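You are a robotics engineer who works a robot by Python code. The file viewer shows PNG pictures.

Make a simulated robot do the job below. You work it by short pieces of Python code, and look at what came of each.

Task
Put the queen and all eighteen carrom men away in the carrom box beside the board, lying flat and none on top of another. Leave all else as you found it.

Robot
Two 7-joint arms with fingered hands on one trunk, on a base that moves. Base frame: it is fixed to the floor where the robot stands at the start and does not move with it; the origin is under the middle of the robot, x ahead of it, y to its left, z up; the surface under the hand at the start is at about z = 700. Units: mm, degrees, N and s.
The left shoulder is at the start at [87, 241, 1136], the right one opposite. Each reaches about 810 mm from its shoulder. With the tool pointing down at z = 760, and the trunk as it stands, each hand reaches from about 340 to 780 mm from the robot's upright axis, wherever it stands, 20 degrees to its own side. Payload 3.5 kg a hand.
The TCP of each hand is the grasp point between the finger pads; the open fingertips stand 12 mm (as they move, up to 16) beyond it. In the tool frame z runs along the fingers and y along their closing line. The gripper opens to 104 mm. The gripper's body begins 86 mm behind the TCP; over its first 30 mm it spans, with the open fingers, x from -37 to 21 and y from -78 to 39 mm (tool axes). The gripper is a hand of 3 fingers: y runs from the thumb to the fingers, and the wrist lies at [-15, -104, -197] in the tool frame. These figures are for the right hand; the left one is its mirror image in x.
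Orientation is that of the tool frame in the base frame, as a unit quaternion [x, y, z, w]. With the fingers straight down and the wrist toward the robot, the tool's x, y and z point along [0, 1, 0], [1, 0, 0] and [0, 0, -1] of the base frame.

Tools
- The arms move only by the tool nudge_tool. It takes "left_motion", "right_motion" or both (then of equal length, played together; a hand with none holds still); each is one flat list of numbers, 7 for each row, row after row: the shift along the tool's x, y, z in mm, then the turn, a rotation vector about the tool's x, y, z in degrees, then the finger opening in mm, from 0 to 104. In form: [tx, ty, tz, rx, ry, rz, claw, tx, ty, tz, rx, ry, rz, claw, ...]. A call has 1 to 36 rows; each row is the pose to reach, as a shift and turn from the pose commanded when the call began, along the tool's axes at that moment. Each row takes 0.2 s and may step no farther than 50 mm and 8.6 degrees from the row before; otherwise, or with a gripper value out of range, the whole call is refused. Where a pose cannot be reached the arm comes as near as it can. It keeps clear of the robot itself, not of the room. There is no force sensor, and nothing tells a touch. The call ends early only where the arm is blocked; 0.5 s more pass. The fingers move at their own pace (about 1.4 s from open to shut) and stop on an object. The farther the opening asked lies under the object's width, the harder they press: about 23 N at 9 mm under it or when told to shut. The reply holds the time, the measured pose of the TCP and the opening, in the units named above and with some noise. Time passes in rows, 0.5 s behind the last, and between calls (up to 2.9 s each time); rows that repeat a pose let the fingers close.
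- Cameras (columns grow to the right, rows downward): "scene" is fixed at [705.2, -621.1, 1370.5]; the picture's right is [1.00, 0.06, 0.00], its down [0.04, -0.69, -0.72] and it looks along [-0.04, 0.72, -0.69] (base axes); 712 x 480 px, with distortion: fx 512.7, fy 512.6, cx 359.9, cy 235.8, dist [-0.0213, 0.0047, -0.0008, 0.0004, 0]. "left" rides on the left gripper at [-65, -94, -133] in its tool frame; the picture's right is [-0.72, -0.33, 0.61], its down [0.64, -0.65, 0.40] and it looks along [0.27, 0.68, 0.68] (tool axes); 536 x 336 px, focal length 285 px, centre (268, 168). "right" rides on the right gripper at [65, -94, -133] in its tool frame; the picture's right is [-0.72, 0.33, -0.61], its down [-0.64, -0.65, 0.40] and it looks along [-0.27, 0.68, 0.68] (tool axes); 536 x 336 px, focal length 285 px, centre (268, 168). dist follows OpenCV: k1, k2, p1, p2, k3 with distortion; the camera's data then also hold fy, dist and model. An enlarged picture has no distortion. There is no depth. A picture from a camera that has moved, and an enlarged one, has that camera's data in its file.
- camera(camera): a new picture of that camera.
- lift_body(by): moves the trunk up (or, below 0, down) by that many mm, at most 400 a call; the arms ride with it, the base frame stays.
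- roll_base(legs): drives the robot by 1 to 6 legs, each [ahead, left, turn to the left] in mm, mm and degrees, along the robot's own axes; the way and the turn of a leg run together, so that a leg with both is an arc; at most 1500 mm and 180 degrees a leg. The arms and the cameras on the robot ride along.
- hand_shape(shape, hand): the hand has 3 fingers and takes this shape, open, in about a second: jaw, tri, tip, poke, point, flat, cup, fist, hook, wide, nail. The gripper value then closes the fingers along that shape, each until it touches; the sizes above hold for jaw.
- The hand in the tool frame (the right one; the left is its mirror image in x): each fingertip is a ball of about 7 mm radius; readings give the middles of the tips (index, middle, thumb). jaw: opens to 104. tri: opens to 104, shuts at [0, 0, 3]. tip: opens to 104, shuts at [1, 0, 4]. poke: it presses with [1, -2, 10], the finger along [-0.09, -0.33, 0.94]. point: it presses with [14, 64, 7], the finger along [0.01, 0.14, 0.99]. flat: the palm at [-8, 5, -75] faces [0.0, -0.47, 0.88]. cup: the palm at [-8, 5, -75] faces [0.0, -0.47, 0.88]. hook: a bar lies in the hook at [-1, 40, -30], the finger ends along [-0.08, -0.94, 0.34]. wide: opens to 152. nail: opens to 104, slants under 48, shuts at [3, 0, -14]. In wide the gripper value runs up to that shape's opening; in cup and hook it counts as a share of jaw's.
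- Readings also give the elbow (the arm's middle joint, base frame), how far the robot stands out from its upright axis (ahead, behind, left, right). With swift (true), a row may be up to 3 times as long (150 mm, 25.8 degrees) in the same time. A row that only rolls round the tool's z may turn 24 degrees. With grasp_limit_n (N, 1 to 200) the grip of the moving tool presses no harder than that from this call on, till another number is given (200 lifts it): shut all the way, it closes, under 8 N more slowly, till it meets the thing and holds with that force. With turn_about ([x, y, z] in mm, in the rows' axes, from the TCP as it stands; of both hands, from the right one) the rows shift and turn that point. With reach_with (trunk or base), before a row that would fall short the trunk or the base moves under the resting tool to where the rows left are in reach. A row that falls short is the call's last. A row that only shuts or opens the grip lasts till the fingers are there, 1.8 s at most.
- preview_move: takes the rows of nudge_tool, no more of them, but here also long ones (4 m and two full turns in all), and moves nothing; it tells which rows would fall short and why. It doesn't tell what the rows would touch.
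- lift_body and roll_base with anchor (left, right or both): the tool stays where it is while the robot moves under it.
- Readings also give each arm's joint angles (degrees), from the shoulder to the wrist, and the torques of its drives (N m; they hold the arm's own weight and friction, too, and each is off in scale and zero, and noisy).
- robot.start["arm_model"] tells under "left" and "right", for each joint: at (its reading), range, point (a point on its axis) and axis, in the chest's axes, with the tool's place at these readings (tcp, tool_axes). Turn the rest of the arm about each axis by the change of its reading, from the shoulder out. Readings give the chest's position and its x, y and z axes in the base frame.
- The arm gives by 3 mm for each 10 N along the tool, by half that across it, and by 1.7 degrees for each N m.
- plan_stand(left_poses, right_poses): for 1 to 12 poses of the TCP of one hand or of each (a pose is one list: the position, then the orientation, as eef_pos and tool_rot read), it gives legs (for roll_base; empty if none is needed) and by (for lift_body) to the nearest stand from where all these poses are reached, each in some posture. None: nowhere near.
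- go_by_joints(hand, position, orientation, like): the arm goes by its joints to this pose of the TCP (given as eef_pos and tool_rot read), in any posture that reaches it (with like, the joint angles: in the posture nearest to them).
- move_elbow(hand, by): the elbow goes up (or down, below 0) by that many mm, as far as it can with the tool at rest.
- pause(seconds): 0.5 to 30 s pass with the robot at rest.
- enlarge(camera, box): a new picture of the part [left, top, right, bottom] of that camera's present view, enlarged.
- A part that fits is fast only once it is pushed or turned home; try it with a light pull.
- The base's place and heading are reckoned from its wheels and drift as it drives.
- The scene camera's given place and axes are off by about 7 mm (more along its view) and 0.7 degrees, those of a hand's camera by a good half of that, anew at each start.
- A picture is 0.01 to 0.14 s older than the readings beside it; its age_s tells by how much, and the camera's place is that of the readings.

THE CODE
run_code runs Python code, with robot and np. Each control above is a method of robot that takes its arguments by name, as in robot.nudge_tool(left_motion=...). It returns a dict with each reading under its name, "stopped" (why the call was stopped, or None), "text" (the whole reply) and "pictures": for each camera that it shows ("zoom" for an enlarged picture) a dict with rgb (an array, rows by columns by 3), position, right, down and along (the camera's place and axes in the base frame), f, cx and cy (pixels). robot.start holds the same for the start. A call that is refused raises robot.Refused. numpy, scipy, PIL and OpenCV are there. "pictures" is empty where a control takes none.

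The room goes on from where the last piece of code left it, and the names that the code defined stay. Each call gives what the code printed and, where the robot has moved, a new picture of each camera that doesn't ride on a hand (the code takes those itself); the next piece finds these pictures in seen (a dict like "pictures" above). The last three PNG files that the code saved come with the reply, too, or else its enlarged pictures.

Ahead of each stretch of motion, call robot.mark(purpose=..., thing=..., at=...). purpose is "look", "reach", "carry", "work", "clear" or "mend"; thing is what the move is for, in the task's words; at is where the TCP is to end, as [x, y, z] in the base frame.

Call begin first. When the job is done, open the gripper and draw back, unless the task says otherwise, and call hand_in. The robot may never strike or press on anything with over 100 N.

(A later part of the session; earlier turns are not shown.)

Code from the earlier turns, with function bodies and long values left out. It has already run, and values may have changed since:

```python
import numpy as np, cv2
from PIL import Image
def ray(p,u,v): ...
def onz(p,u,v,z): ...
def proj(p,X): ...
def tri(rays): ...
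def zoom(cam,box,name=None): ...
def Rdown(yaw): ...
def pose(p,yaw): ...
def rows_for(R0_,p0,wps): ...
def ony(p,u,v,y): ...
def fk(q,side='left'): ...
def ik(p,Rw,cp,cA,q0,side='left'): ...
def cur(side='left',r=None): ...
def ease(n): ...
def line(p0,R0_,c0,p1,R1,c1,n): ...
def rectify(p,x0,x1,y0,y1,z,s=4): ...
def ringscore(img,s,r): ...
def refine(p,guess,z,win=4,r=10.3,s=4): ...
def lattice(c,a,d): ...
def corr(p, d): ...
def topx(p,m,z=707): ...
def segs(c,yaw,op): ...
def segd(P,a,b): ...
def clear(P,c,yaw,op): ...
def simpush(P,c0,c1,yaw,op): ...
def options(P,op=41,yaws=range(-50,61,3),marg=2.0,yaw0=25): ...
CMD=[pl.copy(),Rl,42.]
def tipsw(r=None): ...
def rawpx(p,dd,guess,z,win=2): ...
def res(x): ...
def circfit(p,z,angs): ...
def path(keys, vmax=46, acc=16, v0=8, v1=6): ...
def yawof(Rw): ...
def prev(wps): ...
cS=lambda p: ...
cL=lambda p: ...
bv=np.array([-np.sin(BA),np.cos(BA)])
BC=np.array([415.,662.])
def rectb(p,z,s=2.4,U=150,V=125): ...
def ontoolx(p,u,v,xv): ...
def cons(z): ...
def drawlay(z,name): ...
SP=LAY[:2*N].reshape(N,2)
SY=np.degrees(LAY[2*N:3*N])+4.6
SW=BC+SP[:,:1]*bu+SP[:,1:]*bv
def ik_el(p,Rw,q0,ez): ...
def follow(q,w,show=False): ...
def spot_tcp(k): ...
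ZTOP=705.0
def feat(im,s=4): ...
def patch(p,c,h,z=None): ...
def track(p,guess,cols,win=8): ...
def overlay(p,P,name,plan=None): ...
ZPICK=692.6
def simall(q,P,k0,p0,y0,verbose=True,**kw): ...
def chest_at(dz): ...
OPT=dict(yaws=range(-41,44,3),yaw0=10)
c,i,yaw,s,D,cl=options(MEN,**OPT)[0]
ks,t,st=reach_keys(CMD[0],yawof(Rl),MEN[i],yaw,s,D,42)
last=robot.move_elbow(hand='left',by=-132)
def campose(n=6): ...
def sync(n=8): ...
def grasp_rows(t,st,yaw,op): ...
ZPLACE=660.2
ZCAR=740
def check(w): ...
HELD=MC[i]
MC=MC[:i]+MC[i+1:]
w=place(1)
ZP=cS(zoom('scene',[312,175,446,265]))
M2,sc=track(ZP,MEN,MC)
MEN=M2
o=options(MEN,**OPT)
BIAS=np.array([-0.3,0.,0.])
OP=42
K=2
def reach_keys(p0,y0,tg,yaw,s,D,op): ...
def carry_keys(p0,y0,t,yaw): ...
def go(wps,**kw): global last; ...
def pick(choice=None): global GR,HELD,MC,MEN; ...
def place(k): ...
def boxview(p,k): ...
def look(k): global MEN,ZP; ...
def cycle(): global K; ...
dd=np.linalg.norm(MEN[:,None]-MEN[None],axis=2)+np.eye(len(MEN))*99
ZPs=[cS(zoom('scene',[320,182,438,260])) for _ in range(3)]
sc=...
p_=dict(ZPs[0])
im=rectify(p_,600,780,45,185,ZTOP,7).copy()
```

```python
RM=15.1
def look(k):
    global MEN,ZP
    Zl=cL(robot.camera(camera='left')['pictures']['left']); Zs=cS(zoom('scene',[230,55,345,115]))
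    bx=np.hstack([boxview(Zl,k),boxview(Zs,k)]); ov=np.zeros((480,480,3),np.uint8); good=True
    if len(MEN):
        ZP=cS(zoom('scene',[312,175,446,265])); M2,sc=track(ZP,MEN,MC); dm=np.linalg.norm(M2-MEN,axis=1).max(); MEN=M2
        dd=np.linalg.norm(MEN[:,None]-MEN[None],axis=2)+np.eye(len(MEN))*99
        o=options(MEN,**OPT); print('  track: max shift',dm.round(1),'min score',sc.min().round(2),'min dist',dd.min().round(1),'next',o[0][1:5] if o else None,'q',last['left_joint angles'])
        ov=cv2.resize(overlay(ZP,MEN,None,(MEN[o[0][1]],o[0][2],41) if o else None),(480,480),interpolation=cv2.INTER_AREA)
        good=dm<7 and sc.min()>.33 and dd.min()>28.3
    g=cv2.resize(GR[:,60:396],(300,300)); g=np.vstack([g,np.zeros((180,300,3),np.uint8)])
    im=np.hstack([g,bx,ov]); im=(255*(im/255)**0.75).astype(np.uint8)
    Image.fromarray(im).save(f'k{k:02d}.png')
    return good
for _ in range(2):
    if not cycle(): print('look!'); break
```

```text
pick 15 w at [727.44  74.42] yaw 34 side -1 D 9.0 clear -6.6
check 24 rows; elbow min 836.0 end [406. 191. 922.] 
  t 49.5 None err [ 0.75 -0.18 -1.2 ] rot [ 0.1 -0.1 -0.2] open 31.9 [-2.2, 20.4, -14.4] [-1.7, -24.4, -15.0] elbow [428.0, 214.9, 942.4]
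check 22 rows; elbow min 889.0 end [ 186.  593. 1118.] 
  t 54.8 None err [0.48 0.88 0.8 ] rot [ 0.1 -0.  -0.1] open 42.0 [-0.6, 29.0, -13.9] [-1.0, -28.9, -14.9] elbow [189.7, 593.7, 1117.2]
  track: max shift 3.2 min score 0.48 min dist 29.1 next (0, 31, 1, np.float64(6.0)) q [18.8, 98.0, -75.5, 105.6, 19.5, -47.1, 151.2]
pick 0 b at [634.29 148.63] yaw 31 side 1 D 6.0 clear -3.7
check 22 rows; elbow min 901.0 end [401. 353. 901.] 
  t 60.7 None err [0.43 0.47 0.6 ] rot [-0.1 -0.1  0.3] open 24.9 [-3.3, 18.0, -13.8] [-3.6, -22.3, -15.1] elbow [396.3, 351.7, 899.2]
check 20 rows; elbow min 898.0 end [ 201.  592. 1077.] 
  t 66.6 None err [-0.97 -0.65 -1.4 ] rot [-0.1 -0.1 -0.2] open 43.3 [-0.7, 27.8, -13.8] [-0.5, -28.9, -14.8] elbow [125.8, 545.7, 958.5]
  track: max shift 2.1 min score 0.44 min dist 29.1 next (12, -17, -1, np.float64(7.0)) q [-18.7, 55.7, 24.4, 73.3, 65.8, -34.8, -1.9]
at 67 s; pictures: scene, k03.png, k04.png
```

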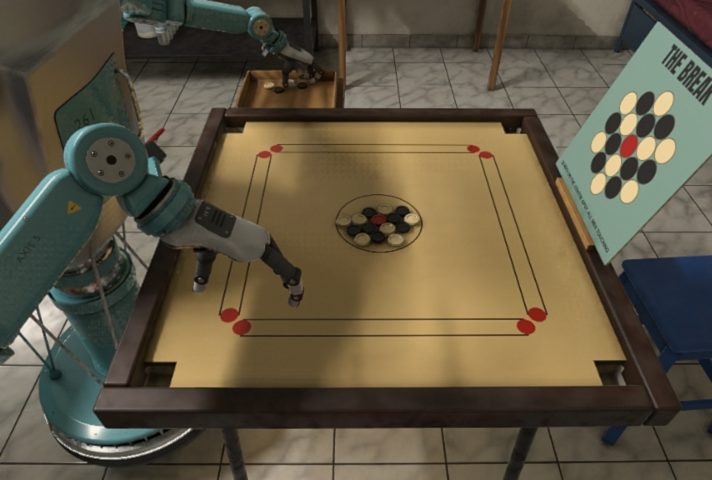

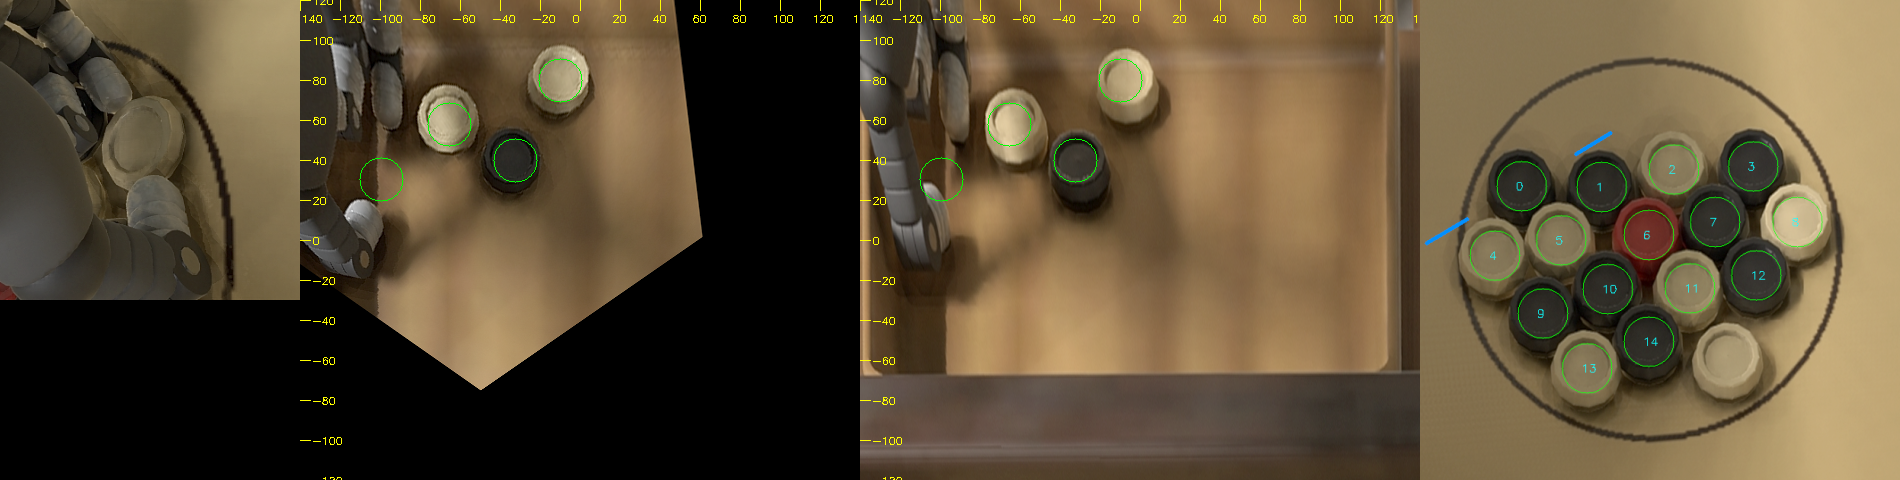

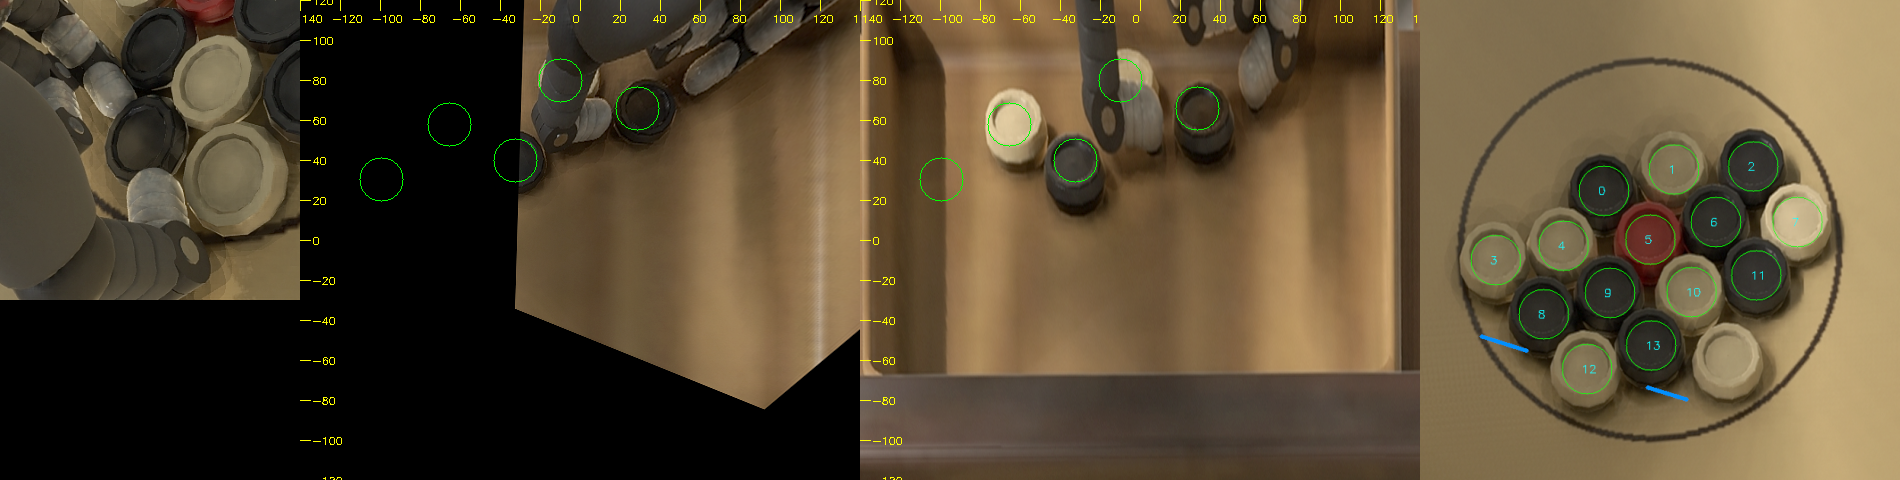

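```python
m,sc=track(ZP,[[726,73]],['w']); print(m,sc)
MEN=np.vstack([MEN,m]); MC=MC+['w']
ZPICK=693.3; ORDER=[3]+list(range(5,19)); DONE=[0,1,2,4]
def grasp_rows(t,st,yaw,op):
    Rw=Rdown(yaw); D=np.linalg.norm(st-t); z=lambda h:np.array([0,0,h])
    if D>5: w=[(t+(st-t)*.72+z(694.3),Rw,op),(t+(st-t)*.2+z(694.1),Rw,op)]
    elif D>0: w=[(t+(st-t)*.5+z(694.1),Rw,op)]
    else: w=[]
    return w+[(t+z(ZPICK),Rw,op),(t+z(ZPICK),Rw,0)]
def pick(choice=None):
    global MEN,MC,HELD,GR,WAS
    c,i,yaw,s,D,cl=choice or options(MEN,**OPT)[0]
    print(f'pick {i} {MC[i]} at {MEN[i]} yaw {yaw} side {s} D {D} clear {cl:.1f}')
    ks,t,st=reach_keys(CMD[0],yawof(CMD[1]),MEN[i],yaw,s,D,OP)
    w=path(ks,v0=5,v1=3)+grasp_rows(t,st,yaw,OP)
    assert check(w)
    robot.mark(purpose="reach",thing="the queen" if MC[i]=='r' else "carrom man",at=[float(t[0]),float(t[1]),ZPICK])
    go(w,grasp_limit_n=5)
    WAS=MEN[i].copy(); HELD=MC[i]; MEN=np.delete(simpush(MEN,st[:2],t[:2],yaw,41) if D else MEN,i,0); MC=MC[:i]+MC[i+1:]
    if last['left_opening']>28:
        up=float(np.clip(694.0-last['left_eef_pos'][2],0.5,2.5))
        go([(CMD[0]+[0,0,up],CMD[1],0)])
    GR=zoom('left',[200,140,380,300])['rgb']; Image.fromarray(GR).save('grip.png') if not 22.5<last['left_opening']<=28 else None
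    assert 22.5<last['left_opening']<=28,'grip'
def boxview(p,k):
    im=rectb(p,667.5,s=2,U=140,V=120).copy()
    for j in DONE: cv2.circle(im,(int((SP[j,0]+140)*2),int((120-SP[j,1])*2)),22,(0,255,0))
    return im
def finish():
    k=ORDER[0]; place(k); ORDER.pop(0); DONE.append(k)
    good=look(k)
    ZQ=cS(zoom('scene',[312,175,446,265])); m,sc=track(ZQ,[WAS],[HELD],win=6)
    left=sc[0]>.36 and (len(MEN)==0 or np.linalg.norm(MEN-m[0],axis=1).min()>26)
    print('  left behind?',sc.round(2),left)
    return good and not left
def cycle():
    pick(); return finish()
print(options(MEN,**OPT)[:3])
print(cycle())
```

```text
[[725.    72.25]] [0.91]
[(np.float64(0.11596314593731283), 14, 34, 0, 0.0, np.float64(2.1100921351567177)), (np.float64(3.84), 14, 31, -1, np.float64(1.0), np.float64(1.2163490810160607)), (np.float64(5.08), 14, 37, -1, np.float64(2.0), np.float64(0.46184737020147715))]
pick 14 w at [725.    72.25] yaw 34 side 0 D 0.0 clear 2.1
check 22 rows; elbow min 843.0 end [405. 192. 921.] 
  t 72.5 None err [-1.72  0.29  0.8 ] rot [ 0.   0.  -0.1] open 26.0 [-2.4, 19.2, -14.0] [-1.8, -22.3, -15.1] elbow [424.0, 211.4, 934.9]
check 22 rows; elbow min 882.0 end [ 185.  593. 1118.] 
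  t 77.9 None err [ 2.4   0.54 -0.1 ] rot [ 0.   0.  -0.1] open 42.3 [-0.9, 27.1, -14.7] [-0.6, -30.0, -15.3] elbow [193.2, 593.9, 1119.1]
  track: max shift 2.3 min score 0.48 min dist 29.2 next (12, -14, -1, np.float64(6.0)) q [22.6, 98.5, -78.4, 106.2, 20.3, -47.4, 149.9]
  left behind? [0.18] False
True
at 78 s; pictures: scene, k03.png
```

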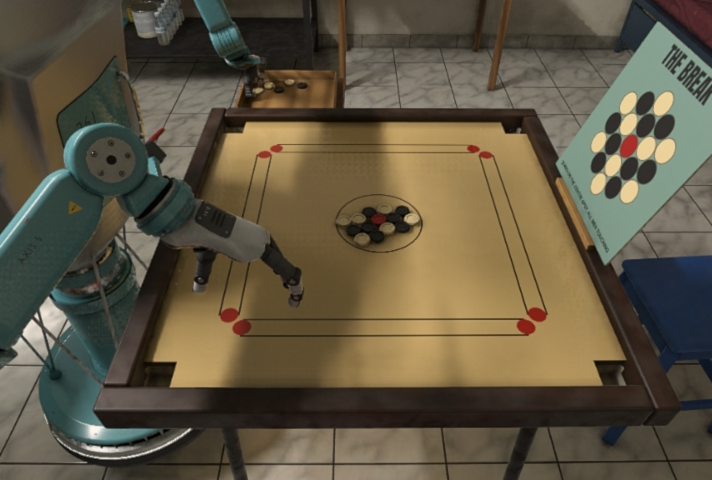

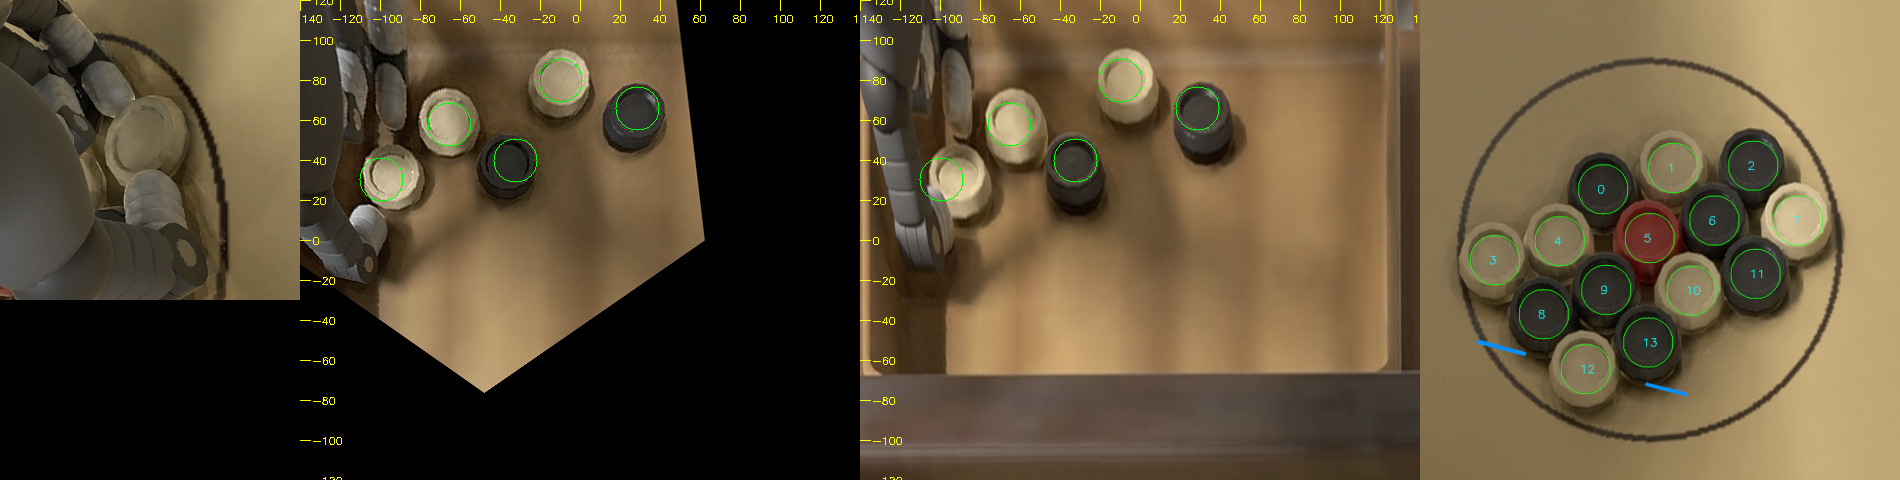

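```python
for _ in range(3):
    if not cycle(): print('look!'); break
```

```text
pick 12 w at [662.33  68.79] yaw -14 side -1 D 6.0 clear -3.8
check 25 rows; elbow min 916.0 end [416. 345. 916.] 
  t 84.0 None err [ 1.23 -1.34  1.  ] rot [-0.  -0.2 -0.1] open 25.6 [-3.2, 18.4, -13.6] [-2.0, -22.3, -15.2] elbow [413.3, 342.5, 904.9]
check 22 rows; elbow min 905.0 end [ 188.  593. 1122.] 
  t 89.4 None err [ 2.3  -0.18  0.8 ] rot [-0.1  0.   0. ] open 42.2 [-1.5, 28.0, -14.0] [-0.8, -28.9, -14.9] elbow [192.3, 593.5, 1122.0]
  track: max shift 3.8 min score 0.41 min dist 29.2 next (12, 7, -1, np.float64(6.0)) q [17.1, 99.1, -76.1, 110.9, 3.6, -45.6, 150.2]
  left behind? [0.19] False
pick 12 b at [688.05  87.75] yaw 7 side -1 D 6.0 clear -3.7
check 23 rows; elbow min 908.0 end [417. 316. 911.] 
  t 95.7 None err [2.22 0.16 4.6 ] rot [ 0.1 -0.7 -0. ] open 25.1 [-2.1, 18.7, -13.8] [-1.8, -21.6, -14.9] elbow [413.7, 310.2, 902.3]
check 21 rows; elbow min 902.0 end [ 186.  593. 1116.] 
  t 101.1 None err [0.77 1.09 0.9 ] rot [ 0.   0.  -0.1] open 41.9 [-0.6, 27.5, -13.6] [-1.5, -29.3, -14.2] elbow [184.7, 593.3, 1116.5]
  track: max shift 4.7 min score 0.43 min dist 29.2 next (2, -26, 1, np.float64(9.0)) q [26.4, 98.6, -81.0, 103.6, -9.4, -30.6, 139.9]
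  left behind? [0.26] False
pick 2 b at [738.68 161.49] yaw -26 side 1 D 9.0 clear -6.4
check 22 rows; elbow min 931.0 end [420. 372. 931.] 
  t 107.1 None err [1.31 0.65 0.7 ] rot [-0.2 -0.1  0. ] open 24.9 [-2.5, 19.1, -13.5] [-2.8, -21.9, -14.7] elbow [415.1, 371.2, 920.4]
check 22 rows; elbow min 911.0 end [ 200.  591. 1068.] 
  t 112.6 None err [-2.31  0.98 -1.2 ] rot [-0.1  0.1  0.1] open 44.2 [-1.3, 29.7, -14.5] [-1.0, -29.2, -15.5] elbow [202.3, 594.1, 1070.5]
  track: max shift 4.0 min score 0.46 min dist 29.2 next (10, 22, -1, np.float64(9.0)) q [-7.8, 88.2, -29.0, 98.2, 33.2, -57.3, 128.6]
  left behind? [0.15] False
at 113 s; pictures: scene, k05.png, k06.png, k07.png
```

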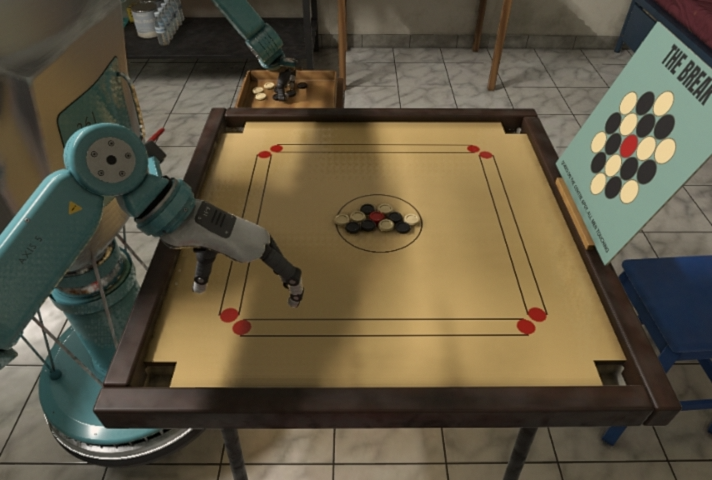

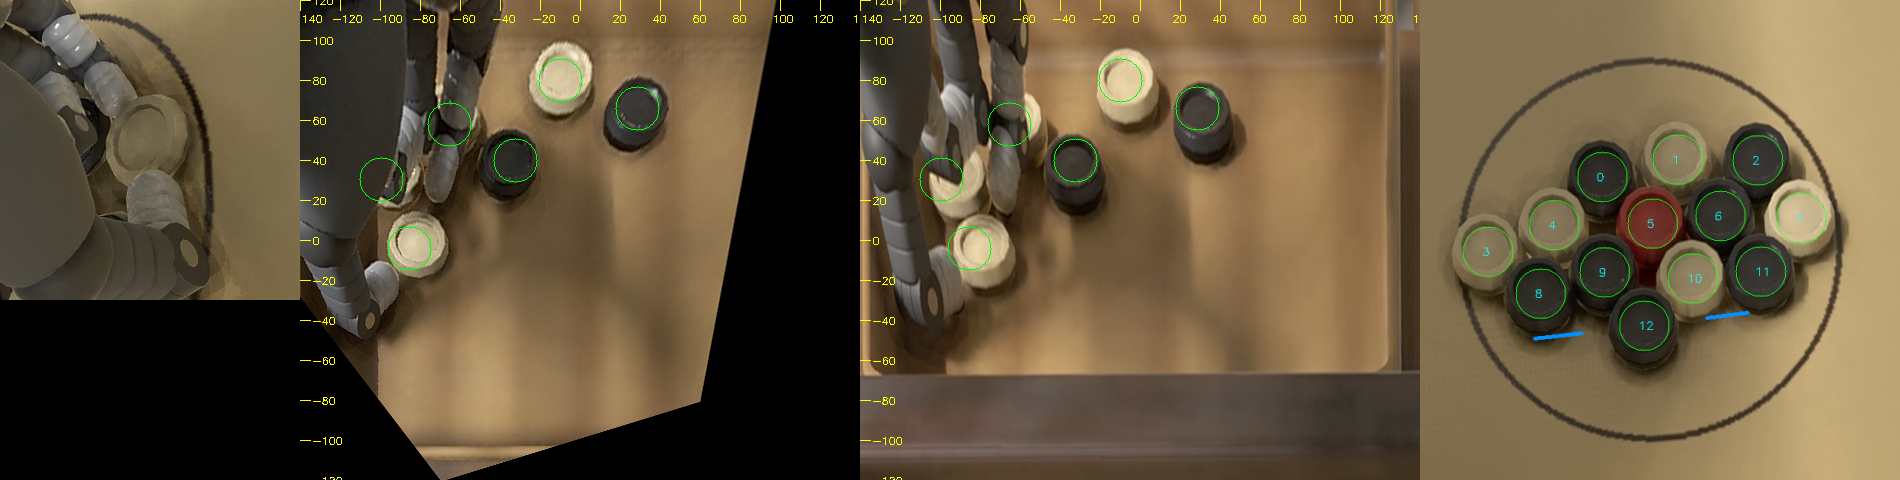

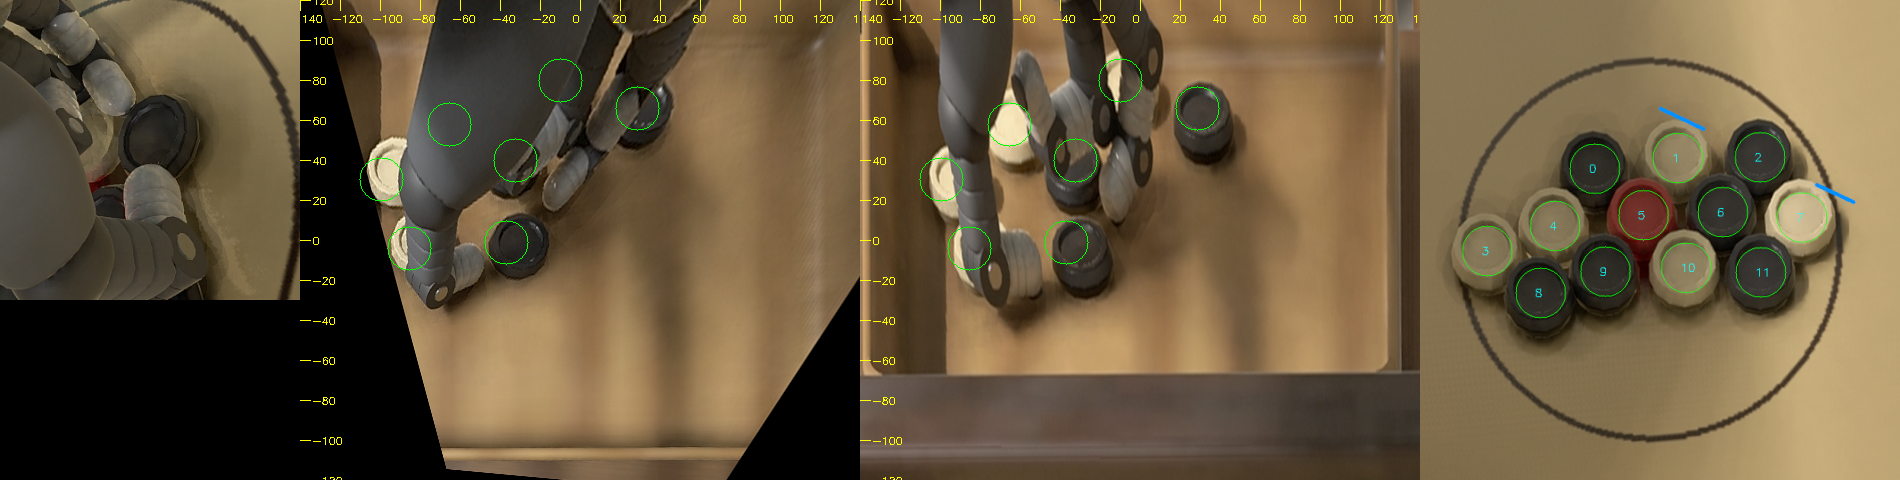

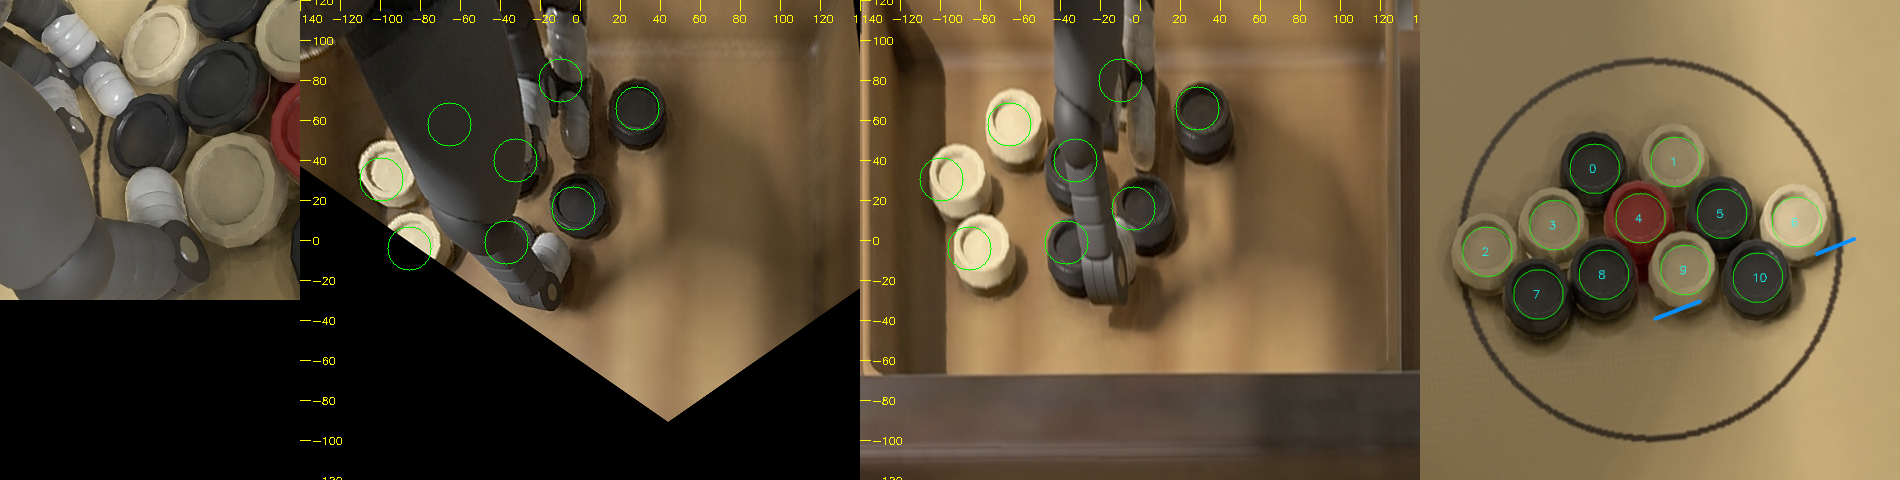

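```python
_options0=options
def options(P,**kw):
    out=[]
    for c,i,yaw,s,D,cl in _options0(P,**kw):
        O=np.delete(P,i,0); pen=0
        if len(O):
            u=np.array([np.cos(np.radians(yaw)),np.sin(np.radians(yaw))]); n=np.array([-u[1],u[0]])
            al=np.abs((O-P[i])@u); pe=np.abs((O-P[i])@n)
            m=(al>38)&(al<68); pen=np.maximum(23-pe[m],0).sum()*1.5
        out.append((c+pen,i,yaw,s,D,cl))
    return sorted(out)
def spot_tcp(k):
    return np.r_[SW[k],0]-Rdown(SY[k]).apply([-2.8,-0.6,0])
print(options(MEN,**OPT)[:3])
for _ in range(3):
    if not cycle(): print('look!'); break
```

```text
[(np.float64(11.48), 10, 22, -1, np.float64(9.0), np.float64(-6.974130397431859)), (np.float64(12.6), 10, 25, -1, np.float64(10.0), np.float64(-7.098121233534751)), (np.float64(13.36), 10, 19, -1, np.float64(11.0), np.float64(-8.474713945880024))]
pick 10 b at [737.75 108.71] yaw 22 side -1 D 9.0 clear -7.0
check 23 rows; elbow min 895.0 end [427. 269. 923.] 
  t 118.6 None err [ 2.27  1.69 -2.6 ] rot [-0.2 -0.1  0.2] open 26.2 [-2.6, 18.2, -13.9] [-2.2, -21.9, -14.7] elbow [425.7, 266.1, 914.1]
check 21 rows; elbow min 896.0 end [ 203.  589. 1056.] 
  t 123.8 None err [0.38 0.53 1.7 ] rot [0.  0.  0.2] open 41.5 [-0.6, 27.4, -14.1] [-1.5, -28.7, -14.3] elbow [204.6, 590.5, 1056.6]
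  track: max shift 3.8 min score 0.46 min dist 29.0 next (6, 43, -1, np.float64(3.0)) q [4.4, 85.4, -37.3, 79.0, 35.8, -22.2, 84.2]
  left behind? [0.16] False
pick 6 w at [751.6  141.42] yaw 43 side -1 D 3.0 clear -0.9
check 21 rows; elbow min 905.0 end [437. 236. 945.] 
  t 129.7 None err [0.45 0.96 0.7 ] rot [ 0.2  0.1 -0.1] open 21.9 [-2.9, 13.9, -16.1] [-1.7, -20.2, -16.2] elbow [442.3, 248.4, 945.9]
Traceback (most recent call last):
  File "code44", line 16, in <module>
    if not cycle(): print('look!'); break
           ~~~~~^^
  File "code42", line 37, in cycle
    pick(); return finish()
    ~~~~^^
  File "code42", line 24, in pick
    assert 22.5<last['left_opening']<=28,'grip'
           ^^^^^^^^^^^^^^^^^^^^^^^^^^^^^
AssertionError: grip
at 130 s; pictures: scene, k08.png, grip.png
```

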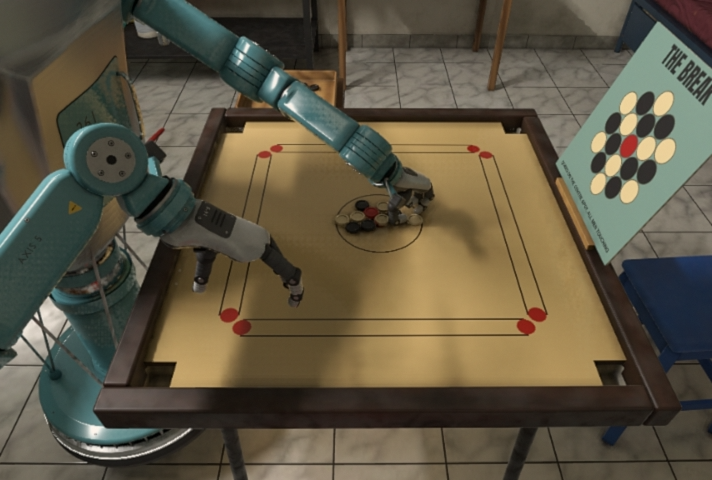

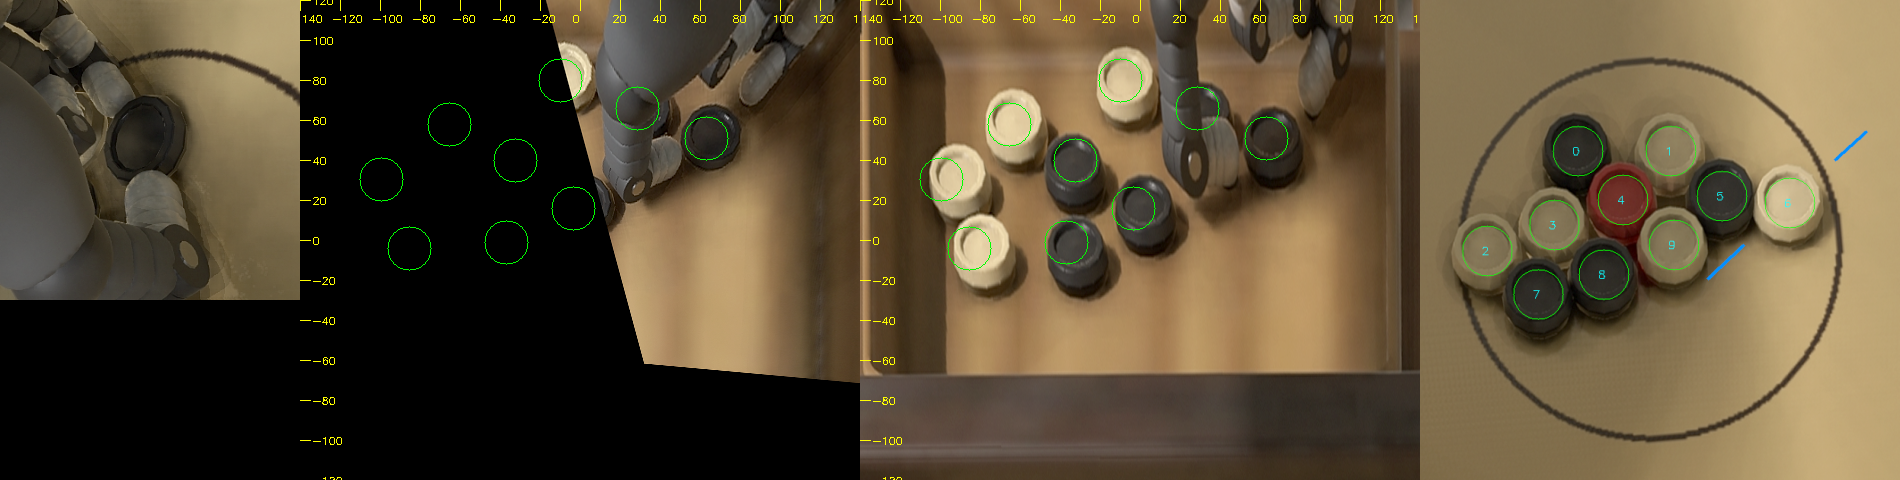

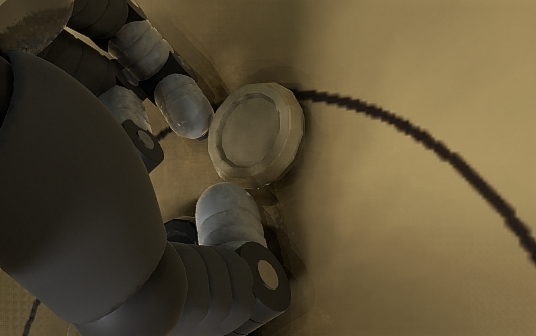

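```python
A1=cS(zoom('scene',[370,180,450,240],'a.png')); B1=cL(zoom('left',[200,140,380,300]))
print(tipsw(),proj(A1,tipsw()),proj(B1,tipsw()))
g=onz(B1,250,130,ZTOP)[:2]; m,sc=refine(B1,[g],ZTOP,win=3,r=10.9); print(g,m,sc, 'was',WAS,'tool',cur()[1].inv().apply(np.r_[m[0],ZTOP]-cur()[0]))
ms,scs=track(A1,m,['w'],win=6); print(ms,scs)
ZP=cS(zoom('scene',[312,175,446,265])); _=overlay(ZP,np.vstack([MEN,m]),'b.png')
print(CMD[0],last['left_joint torques'])
```

```text
[[763.58 150.69 710.11]
 [742.5  147.91 746.22]
 [737.77 128.37 710.17]] [[410.15 253.87]
 [334.72 142.52]
 [303.41 308.07]] [[187.82 111.47]
 [ 70.44 143.71]
 [223.67 211.69]]
[760.76 130.72] [[761.01 131.97]] [0.12] was [751.6  141.42] tool [-14.88  -0.72 -11.04]
[[760.76 132.97]] [0.57]
[750.95 142.44 693.3 ] [18.17, -1.84, 2.42, 4.01, -0.59, 0.04, 0.04]
at 130 s; pictures: a.png, b.png
```

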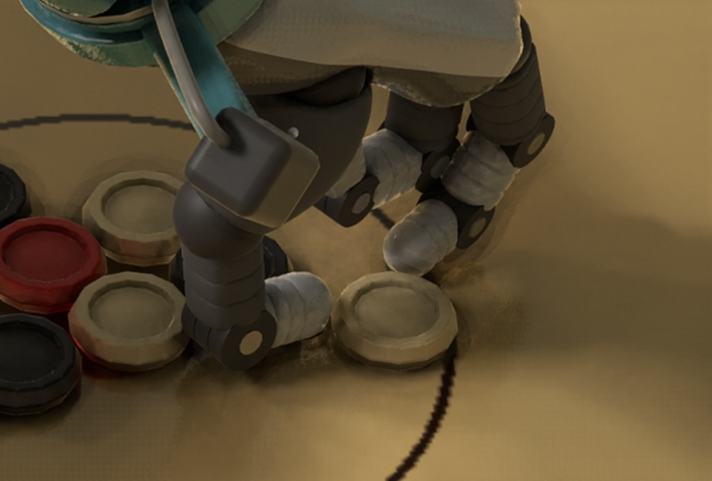

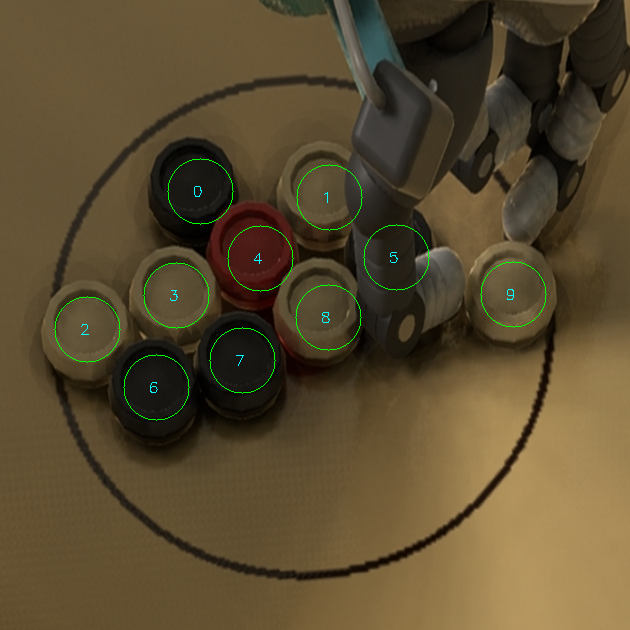

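```python
XG=-2.2   # where a man's middle belongs across the pinch, in the tool frame
def seeman(guess,col,win=5,name=None):
    p=cL(zoom('left',[215,150,365,290])); pm,Rm=cur()
    s=4; x0,y1=guess[0]-25,guess[1]+25; im=rectify(p,x0,x0+50,y1-50,y1,ZTOP+0.7,s)
    S=ringscore(im,s,10.8)+0.6*ringscore(im,s,13.3); c=25*s; w_=int(win*s)
    sub=S[c-w_:c+w_+1,c-w_:c+w_+1]; i,j=np.unravel_index(sub.argmax(),sub.shape); m=np.array([x0+(c-w_+j)/s,y1-(c-w_+i)/s])
    big=cv2.resize((255*(im/255)**.6).astype(np.uint8),(400,400)); cc=(int((m[0]-x0)*8),int((y1-m[1])*8))
    cv2.circle(big,cc,86,(0,255,0)); cv2.circle(big,cc,106,(0,255,0)); cv2.drawMarker(big,(200,200),(255,0,0))
    if name: Image.fromarray(np.hstack([big,cv2.resize((255*(p['rgb']/255)**.6).astype(np.uint8),(638,400))])).save(name)
    return m,Rm.inv().apply(np.r_[m,ZTOP]-pm),sub.max(),big
m,tl,sc,_=seeman([761,132],'w',name='a.png'); print(m,tl,sc)
Rw=CMD[1]; xt=Rw.apply([1,0,0]); p=CMD[0].copy(); sh=(tl[0]-XG)*xt
w=[(p+[0,0,1.5],Rw,OP),(p+[0,0,1.5],Rw,OP),(p+sh*.6+[0,0,1.5],Rw,OP),(p+sh+[0,0,.3],Rw,OP)]
assert check(w)
robot.mark(purpose="mend",thing="carrom man",at=[float(v) for v in w[-1][0]])
go(w); m,tl,sc,_=seeman(m,'w',name='b.png'); print(m,tl,sc)
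```

```text
[760.75 131.5 ] [-15.05  -1.23 -11.04] 0.18291123
check 4 rows; elbow min 951.0 end [444. 214. 966.] 
  t 131.5 None err [ 0.19  0.86 -0.7 ] rot [ 0.2  0.1 -0.1] open 43.5 [-1.4, 28.1, -14.4] [-1.1, -29.1, -14.8] elbow [452.3, 220.7, 966.6]
[761.5  130.25] [ -3.73  -1.3  -12.11] 0.20436025
at 132 s; pictures: scene, a.png, b.png
```

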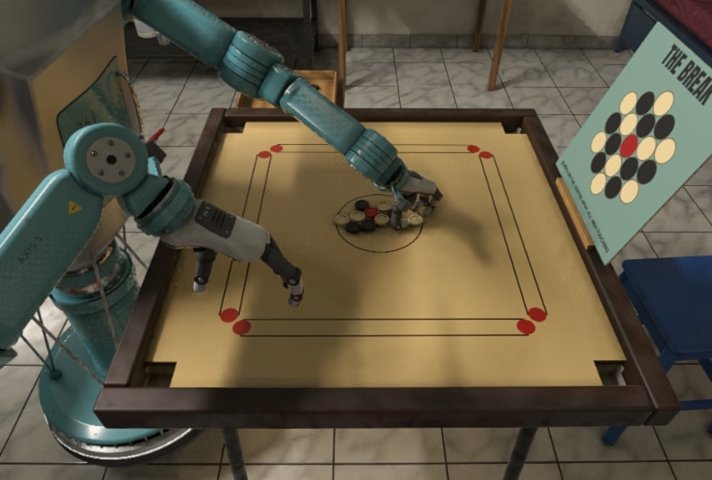

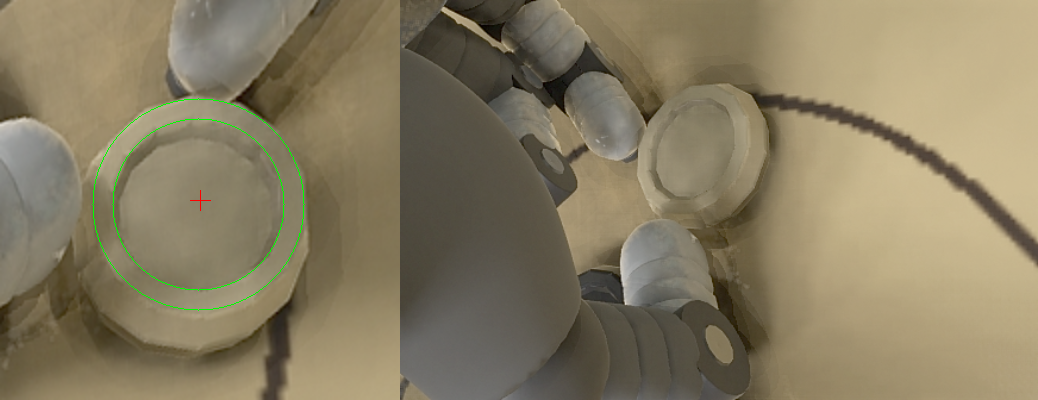

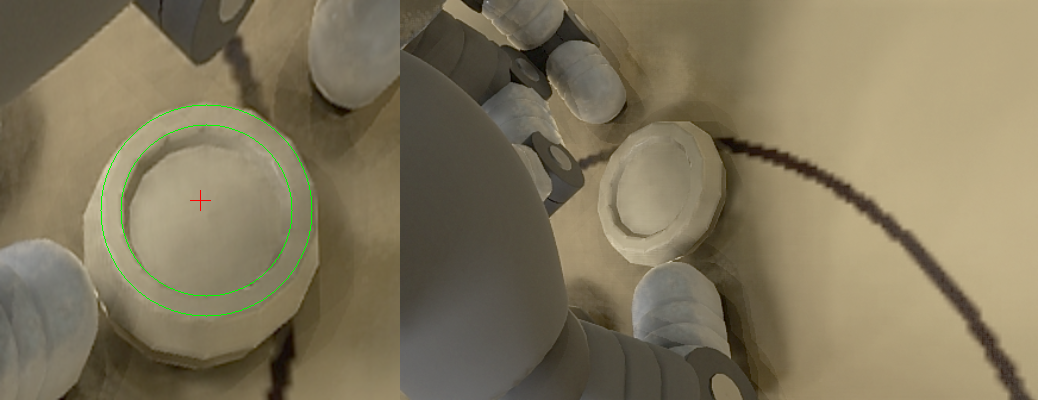

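```python
B1=cL(zoom('left',[200,140,380,300])); pm,Rm=cur()
for uv in ((212,156),(218,157)): print(Rm.inv().apply(onz(B1,*uv,pm[2]+12.6)-pm))
p=CMD[0]+(tl[0]-XG)*xt; p[2]=693.6
go([(p,Rw,OP),(p,Rw,0)],grasp_limit_n=5)
m,tl,sc,_=seeman(m,'w',name='b.png'); print(m,tl,sc); WAS=m; GR=zoom('left',[200,140,380,300])['rgb']
```

```text
[ -2.82  -0.06 -12.61]
[ -4.41  -1.67 -12.61]
  t 133.2 None err [ 1.84 -0.62  1.1 ] rot [ 0.2  0.1 -0.1] open 25.7 [-2.5, 19.0, -14.0] [-1.4, -21.8, -14.9] elbow [449.7, 215.7, 966.6]
[765.   130.25] [ -2.38   1.06 -10.31] 0.18424085
at 133 s; pictures: scene, b.png
```

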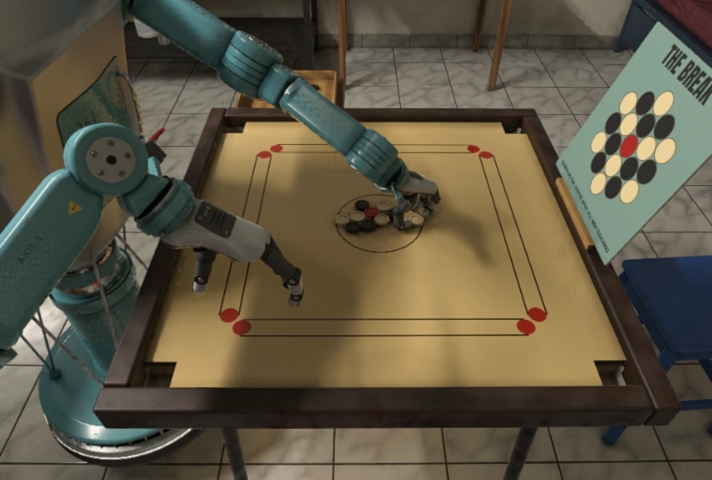

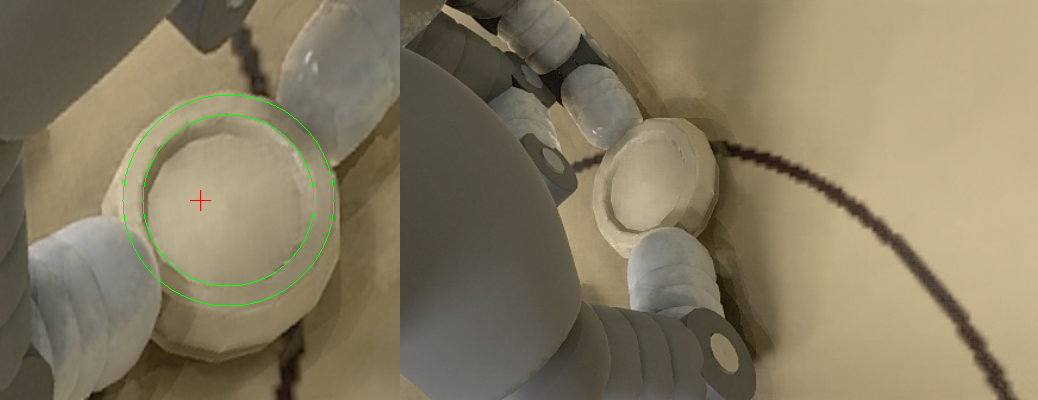

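```python
print(finish())
def handfix(i,win=5):
    p=cL(zoom('left',[215,90,480,330])); pm,Rm=cur(); s=4; w_=int(win*s); c=25*s; tot=0; used=0
    for j,g in enumerate(MEN):
        loc=Rm.inv().apply(np.r_[g,ZTOP]-pm)
        if j!=i and not (-55<loc[0]<-12 and -50<loc[1]<50): continue
        im=rectify(p,g[0]-25,g[0]+25,g[1]-25,g[1]+25,ZTOP+0.7,s); S=ringscore(im,s,10.8)+0.6*ringscore(im,s,13.3)
        tot=tot+S[c-w_:c+w_+1,c-w_:c+w_+1]*(2 if j==i else 1); used+=(2 if j==i else 1)
        if j==i: im0=im
    a,b=np.unravel_index(tot.argmax(),tot.shape); off=np.array([(b-w_)/s,-(a-w_)/s])
    big=cv2.resize((255*(im0/255)**.7).astype(np.uint8),(180,180)); cc=(int((25+off[0])*3.6),int((25-off[1])*3.6)); cv2.circle(big,cc,39,(0,255,0))
    return off,Rm.inv().apply(np.r_[MEN[i]+off,ZTOP]-pm),tot.max()/used,big
def pick(choice=None):
    global MEN,MC,HELD,GR,WAS,FX
    c,i,yaw,s,D,cl=choice or options(MEN,**OPT)[0]
    print(f'pick {i} {MC[i]} at {MEN[i]} yaw {yaw} side {s} D {D} clear {cl:.1f}')
    ks,t,st=reach_keys(CMD[0],yawof(CMD[1]),MEN[i],yaw,s,D,OP)
    w=path(ks[:-2]+[(st+[0,0,705],yaw,OP)],v0=5,v1=4)
    assert check(w+[(t+[0,0,ZPICK],Rdown(yaw),OP)])
    robot.mark(purpose="reach",thing="the queen" if MC[i]=='r' else "carrom man",at=[float(t[0]),float(t[1]),ZPICK])
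    go(w)
    off,tl,sc,FX=handfix(i); Rw=CMD[1]
    t2=CMD[0]+Rw.apply([tl[0]-XG,tl[1]+0.3,0]); t2[2]=0; dlt=t2-t
    print('  hand camera: offset',off,'tool',tl,'score',round(sc,2),'correction',dlt[:2])
    if not(sc>.09 and np.linalg.norm(dlt)<6): Image.fromarray(FX).save('fx.png'); raise RuntimeError('hand camera fit')
    st2=st+dlt
    go([(st2+[0,0,699],Rw,OP)]+([(st2+[0,0,695.5],Rw,OP)] if D else [])+grasp_rows(t2,st2,yaw,OP),grasp_limit_n=5)
    WAS=MEN[i].copy(); HELD=MC[i]; MEN=np.delete(simpush(MEN,st[:2],t[:2],yaw,41) if D else MEN,i,0); MC=MC[:i]+MC[i+1:]
    if last['left_opening']>28:
        up=float(np.clip(694.0-last['left_eef_pos'][2],0.5,2.5))
        go([(CMD[0]+[0,0,up],CMD[1],0)])
    GR=zoom('left',[200,140,380,300])['rgb'].copy(); GR[:110,60:170]=cv2.resize(FX,(110,110))
    if not 23.5<last['left_opening']<=28: Image.fromarray(GR).save('grip.png'); raise RuntimeError('grip')
print(options(MEN,**OPT)[:3])
```

```text
check 20 rows; elbow min 939.0 end [  95.  579. 1083.] 
  t 138.2 None err [-0.02 -0.51 -0.5 ] rot [-0.   0.2  0. ] open 42.1 [-1.4, 27.7, -13.9] [-1.2, -29.0, -15.4] elbow [95.2, 580.3, 1083.9]
  track: max shift 3.8 min score 0.47 min dist 29.1 next (0, 31, 1, np.float64(1.0)) q [99.5, 110.6, -141.0, 99.1, -21.0, -1.2, 102.0]
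  left behind? [0.24] False
True
[(np.float64(3.9630238192115907), 0, 31, 1, np.float64(1.0), np.float64(1.6785497483848584)), (np.float64(5.72), 0, 28, 1, np.float64(3.0), np.float64(-0.25116477060582376)), (np.float64(10.447764819534026), 0, 34, 1, np.float64(3.0), np.float64(-0.6888912708255379))]
at 138 s; pictures: scene, k09.png
```

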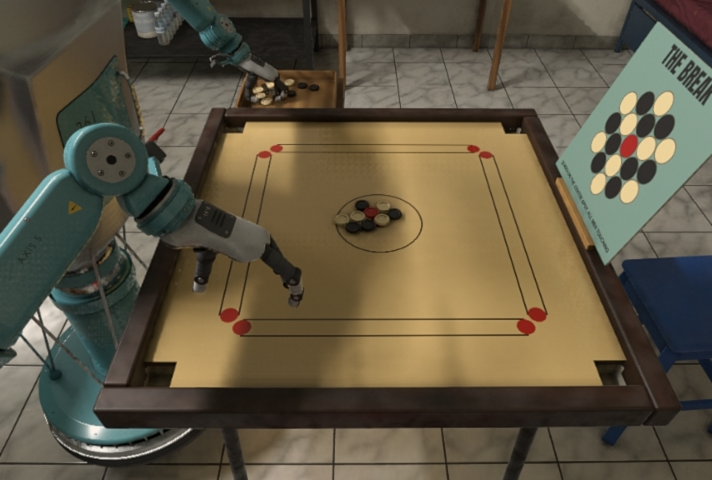

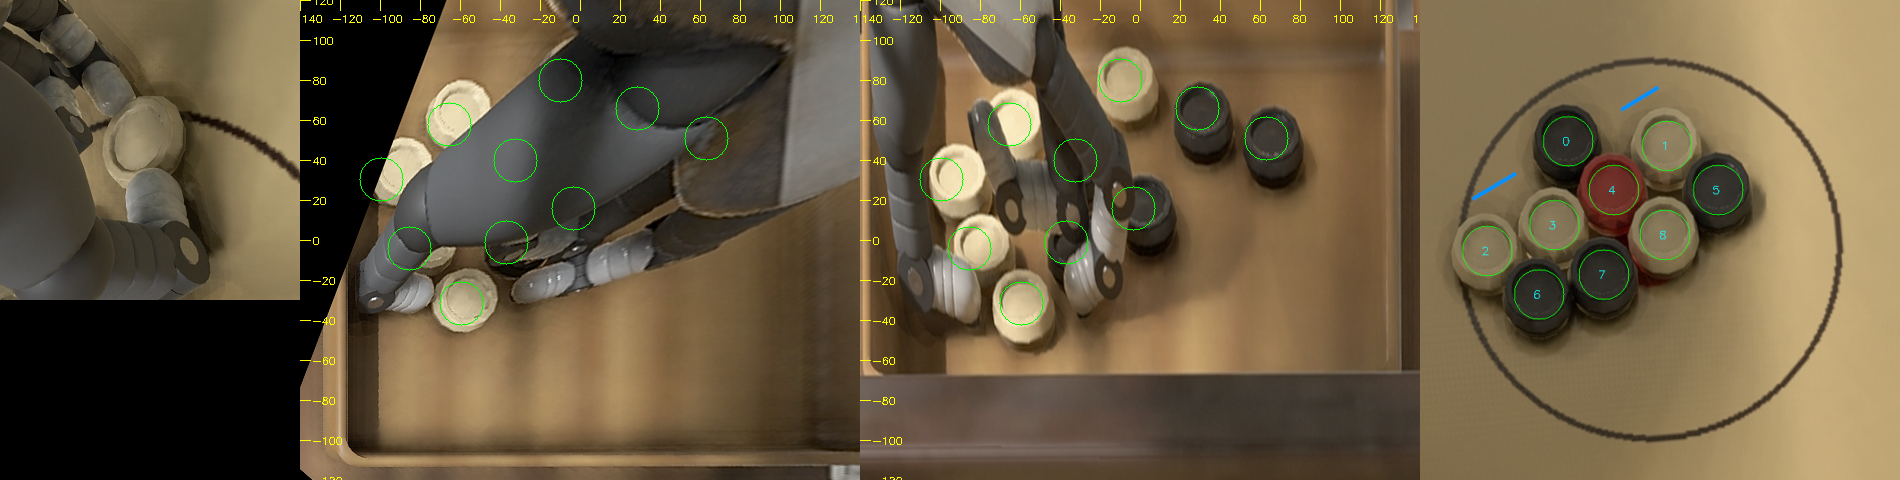

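```python
_rk=reach_keys
def reach_keys(p0,y0,tg,yaw,s,D,op):
    ks,t,st=_rk(p0,y0,tg,yaw,s,D,op)
    d=st[:2]-p0[:2]; d=np.r_[d/np.linalg.norm(d),0]
    return ks[:-2]+[(st-4*d+[0,0,712],yaw,op)]+ks[-2:],t,st
print(cycle())
```

```text
pick 0 b at [654.74 168.17] yaw 31 side 1 D 1.0 clear 1.7
check 17 rows; elbow min 941.0 end [427. 371. 941.] 
  t 141.8 None err [ 0.89 -0.63 -1.  ] rot [ 0.1  0.2 -0.1] open 42.1 [-1.4, 27.7, -13.9] [-1.2, -29.0, -15.4] elbow [418.8, 371.0, 926.6]
  hand camera: offset [0.   1.25] tool [-0.17 -0.06 -1.  ] score 0.25 correction [-1.35  2.72]
  t 144.1 None err [ 0.83 -0.99  0.6 ] rot [ 0.1  0.1 -0.1] open 24.6 [-1.8, 17.8, -14.0] [-2.4, -21.0, -15.1] elbow [415.8, 372.1, 919.9]
check 18 rows; elbow min 925.0 end [ 208.  591. 1073.] 
  t 148.7 None err [-1.11 -1.36 -0.5 ] rot [ 0.2  0.1 -0.2] open 43.0 [-1.1, 28.5, -14.1] [-0.8, -28.8, -14.8] elbow [209.1, 592.2, 1073.6]
  track: max shift 0.6 min score 0.46 min dist 29.5 next (0, 1, 1, np.float64(4.0)) q [38.9, 88.7, -76.8, 87.1, 21.8, -22.4, 99.0]
  left behind? [0.23] False
True
at 149 s; pictures: scene, k10.png
```

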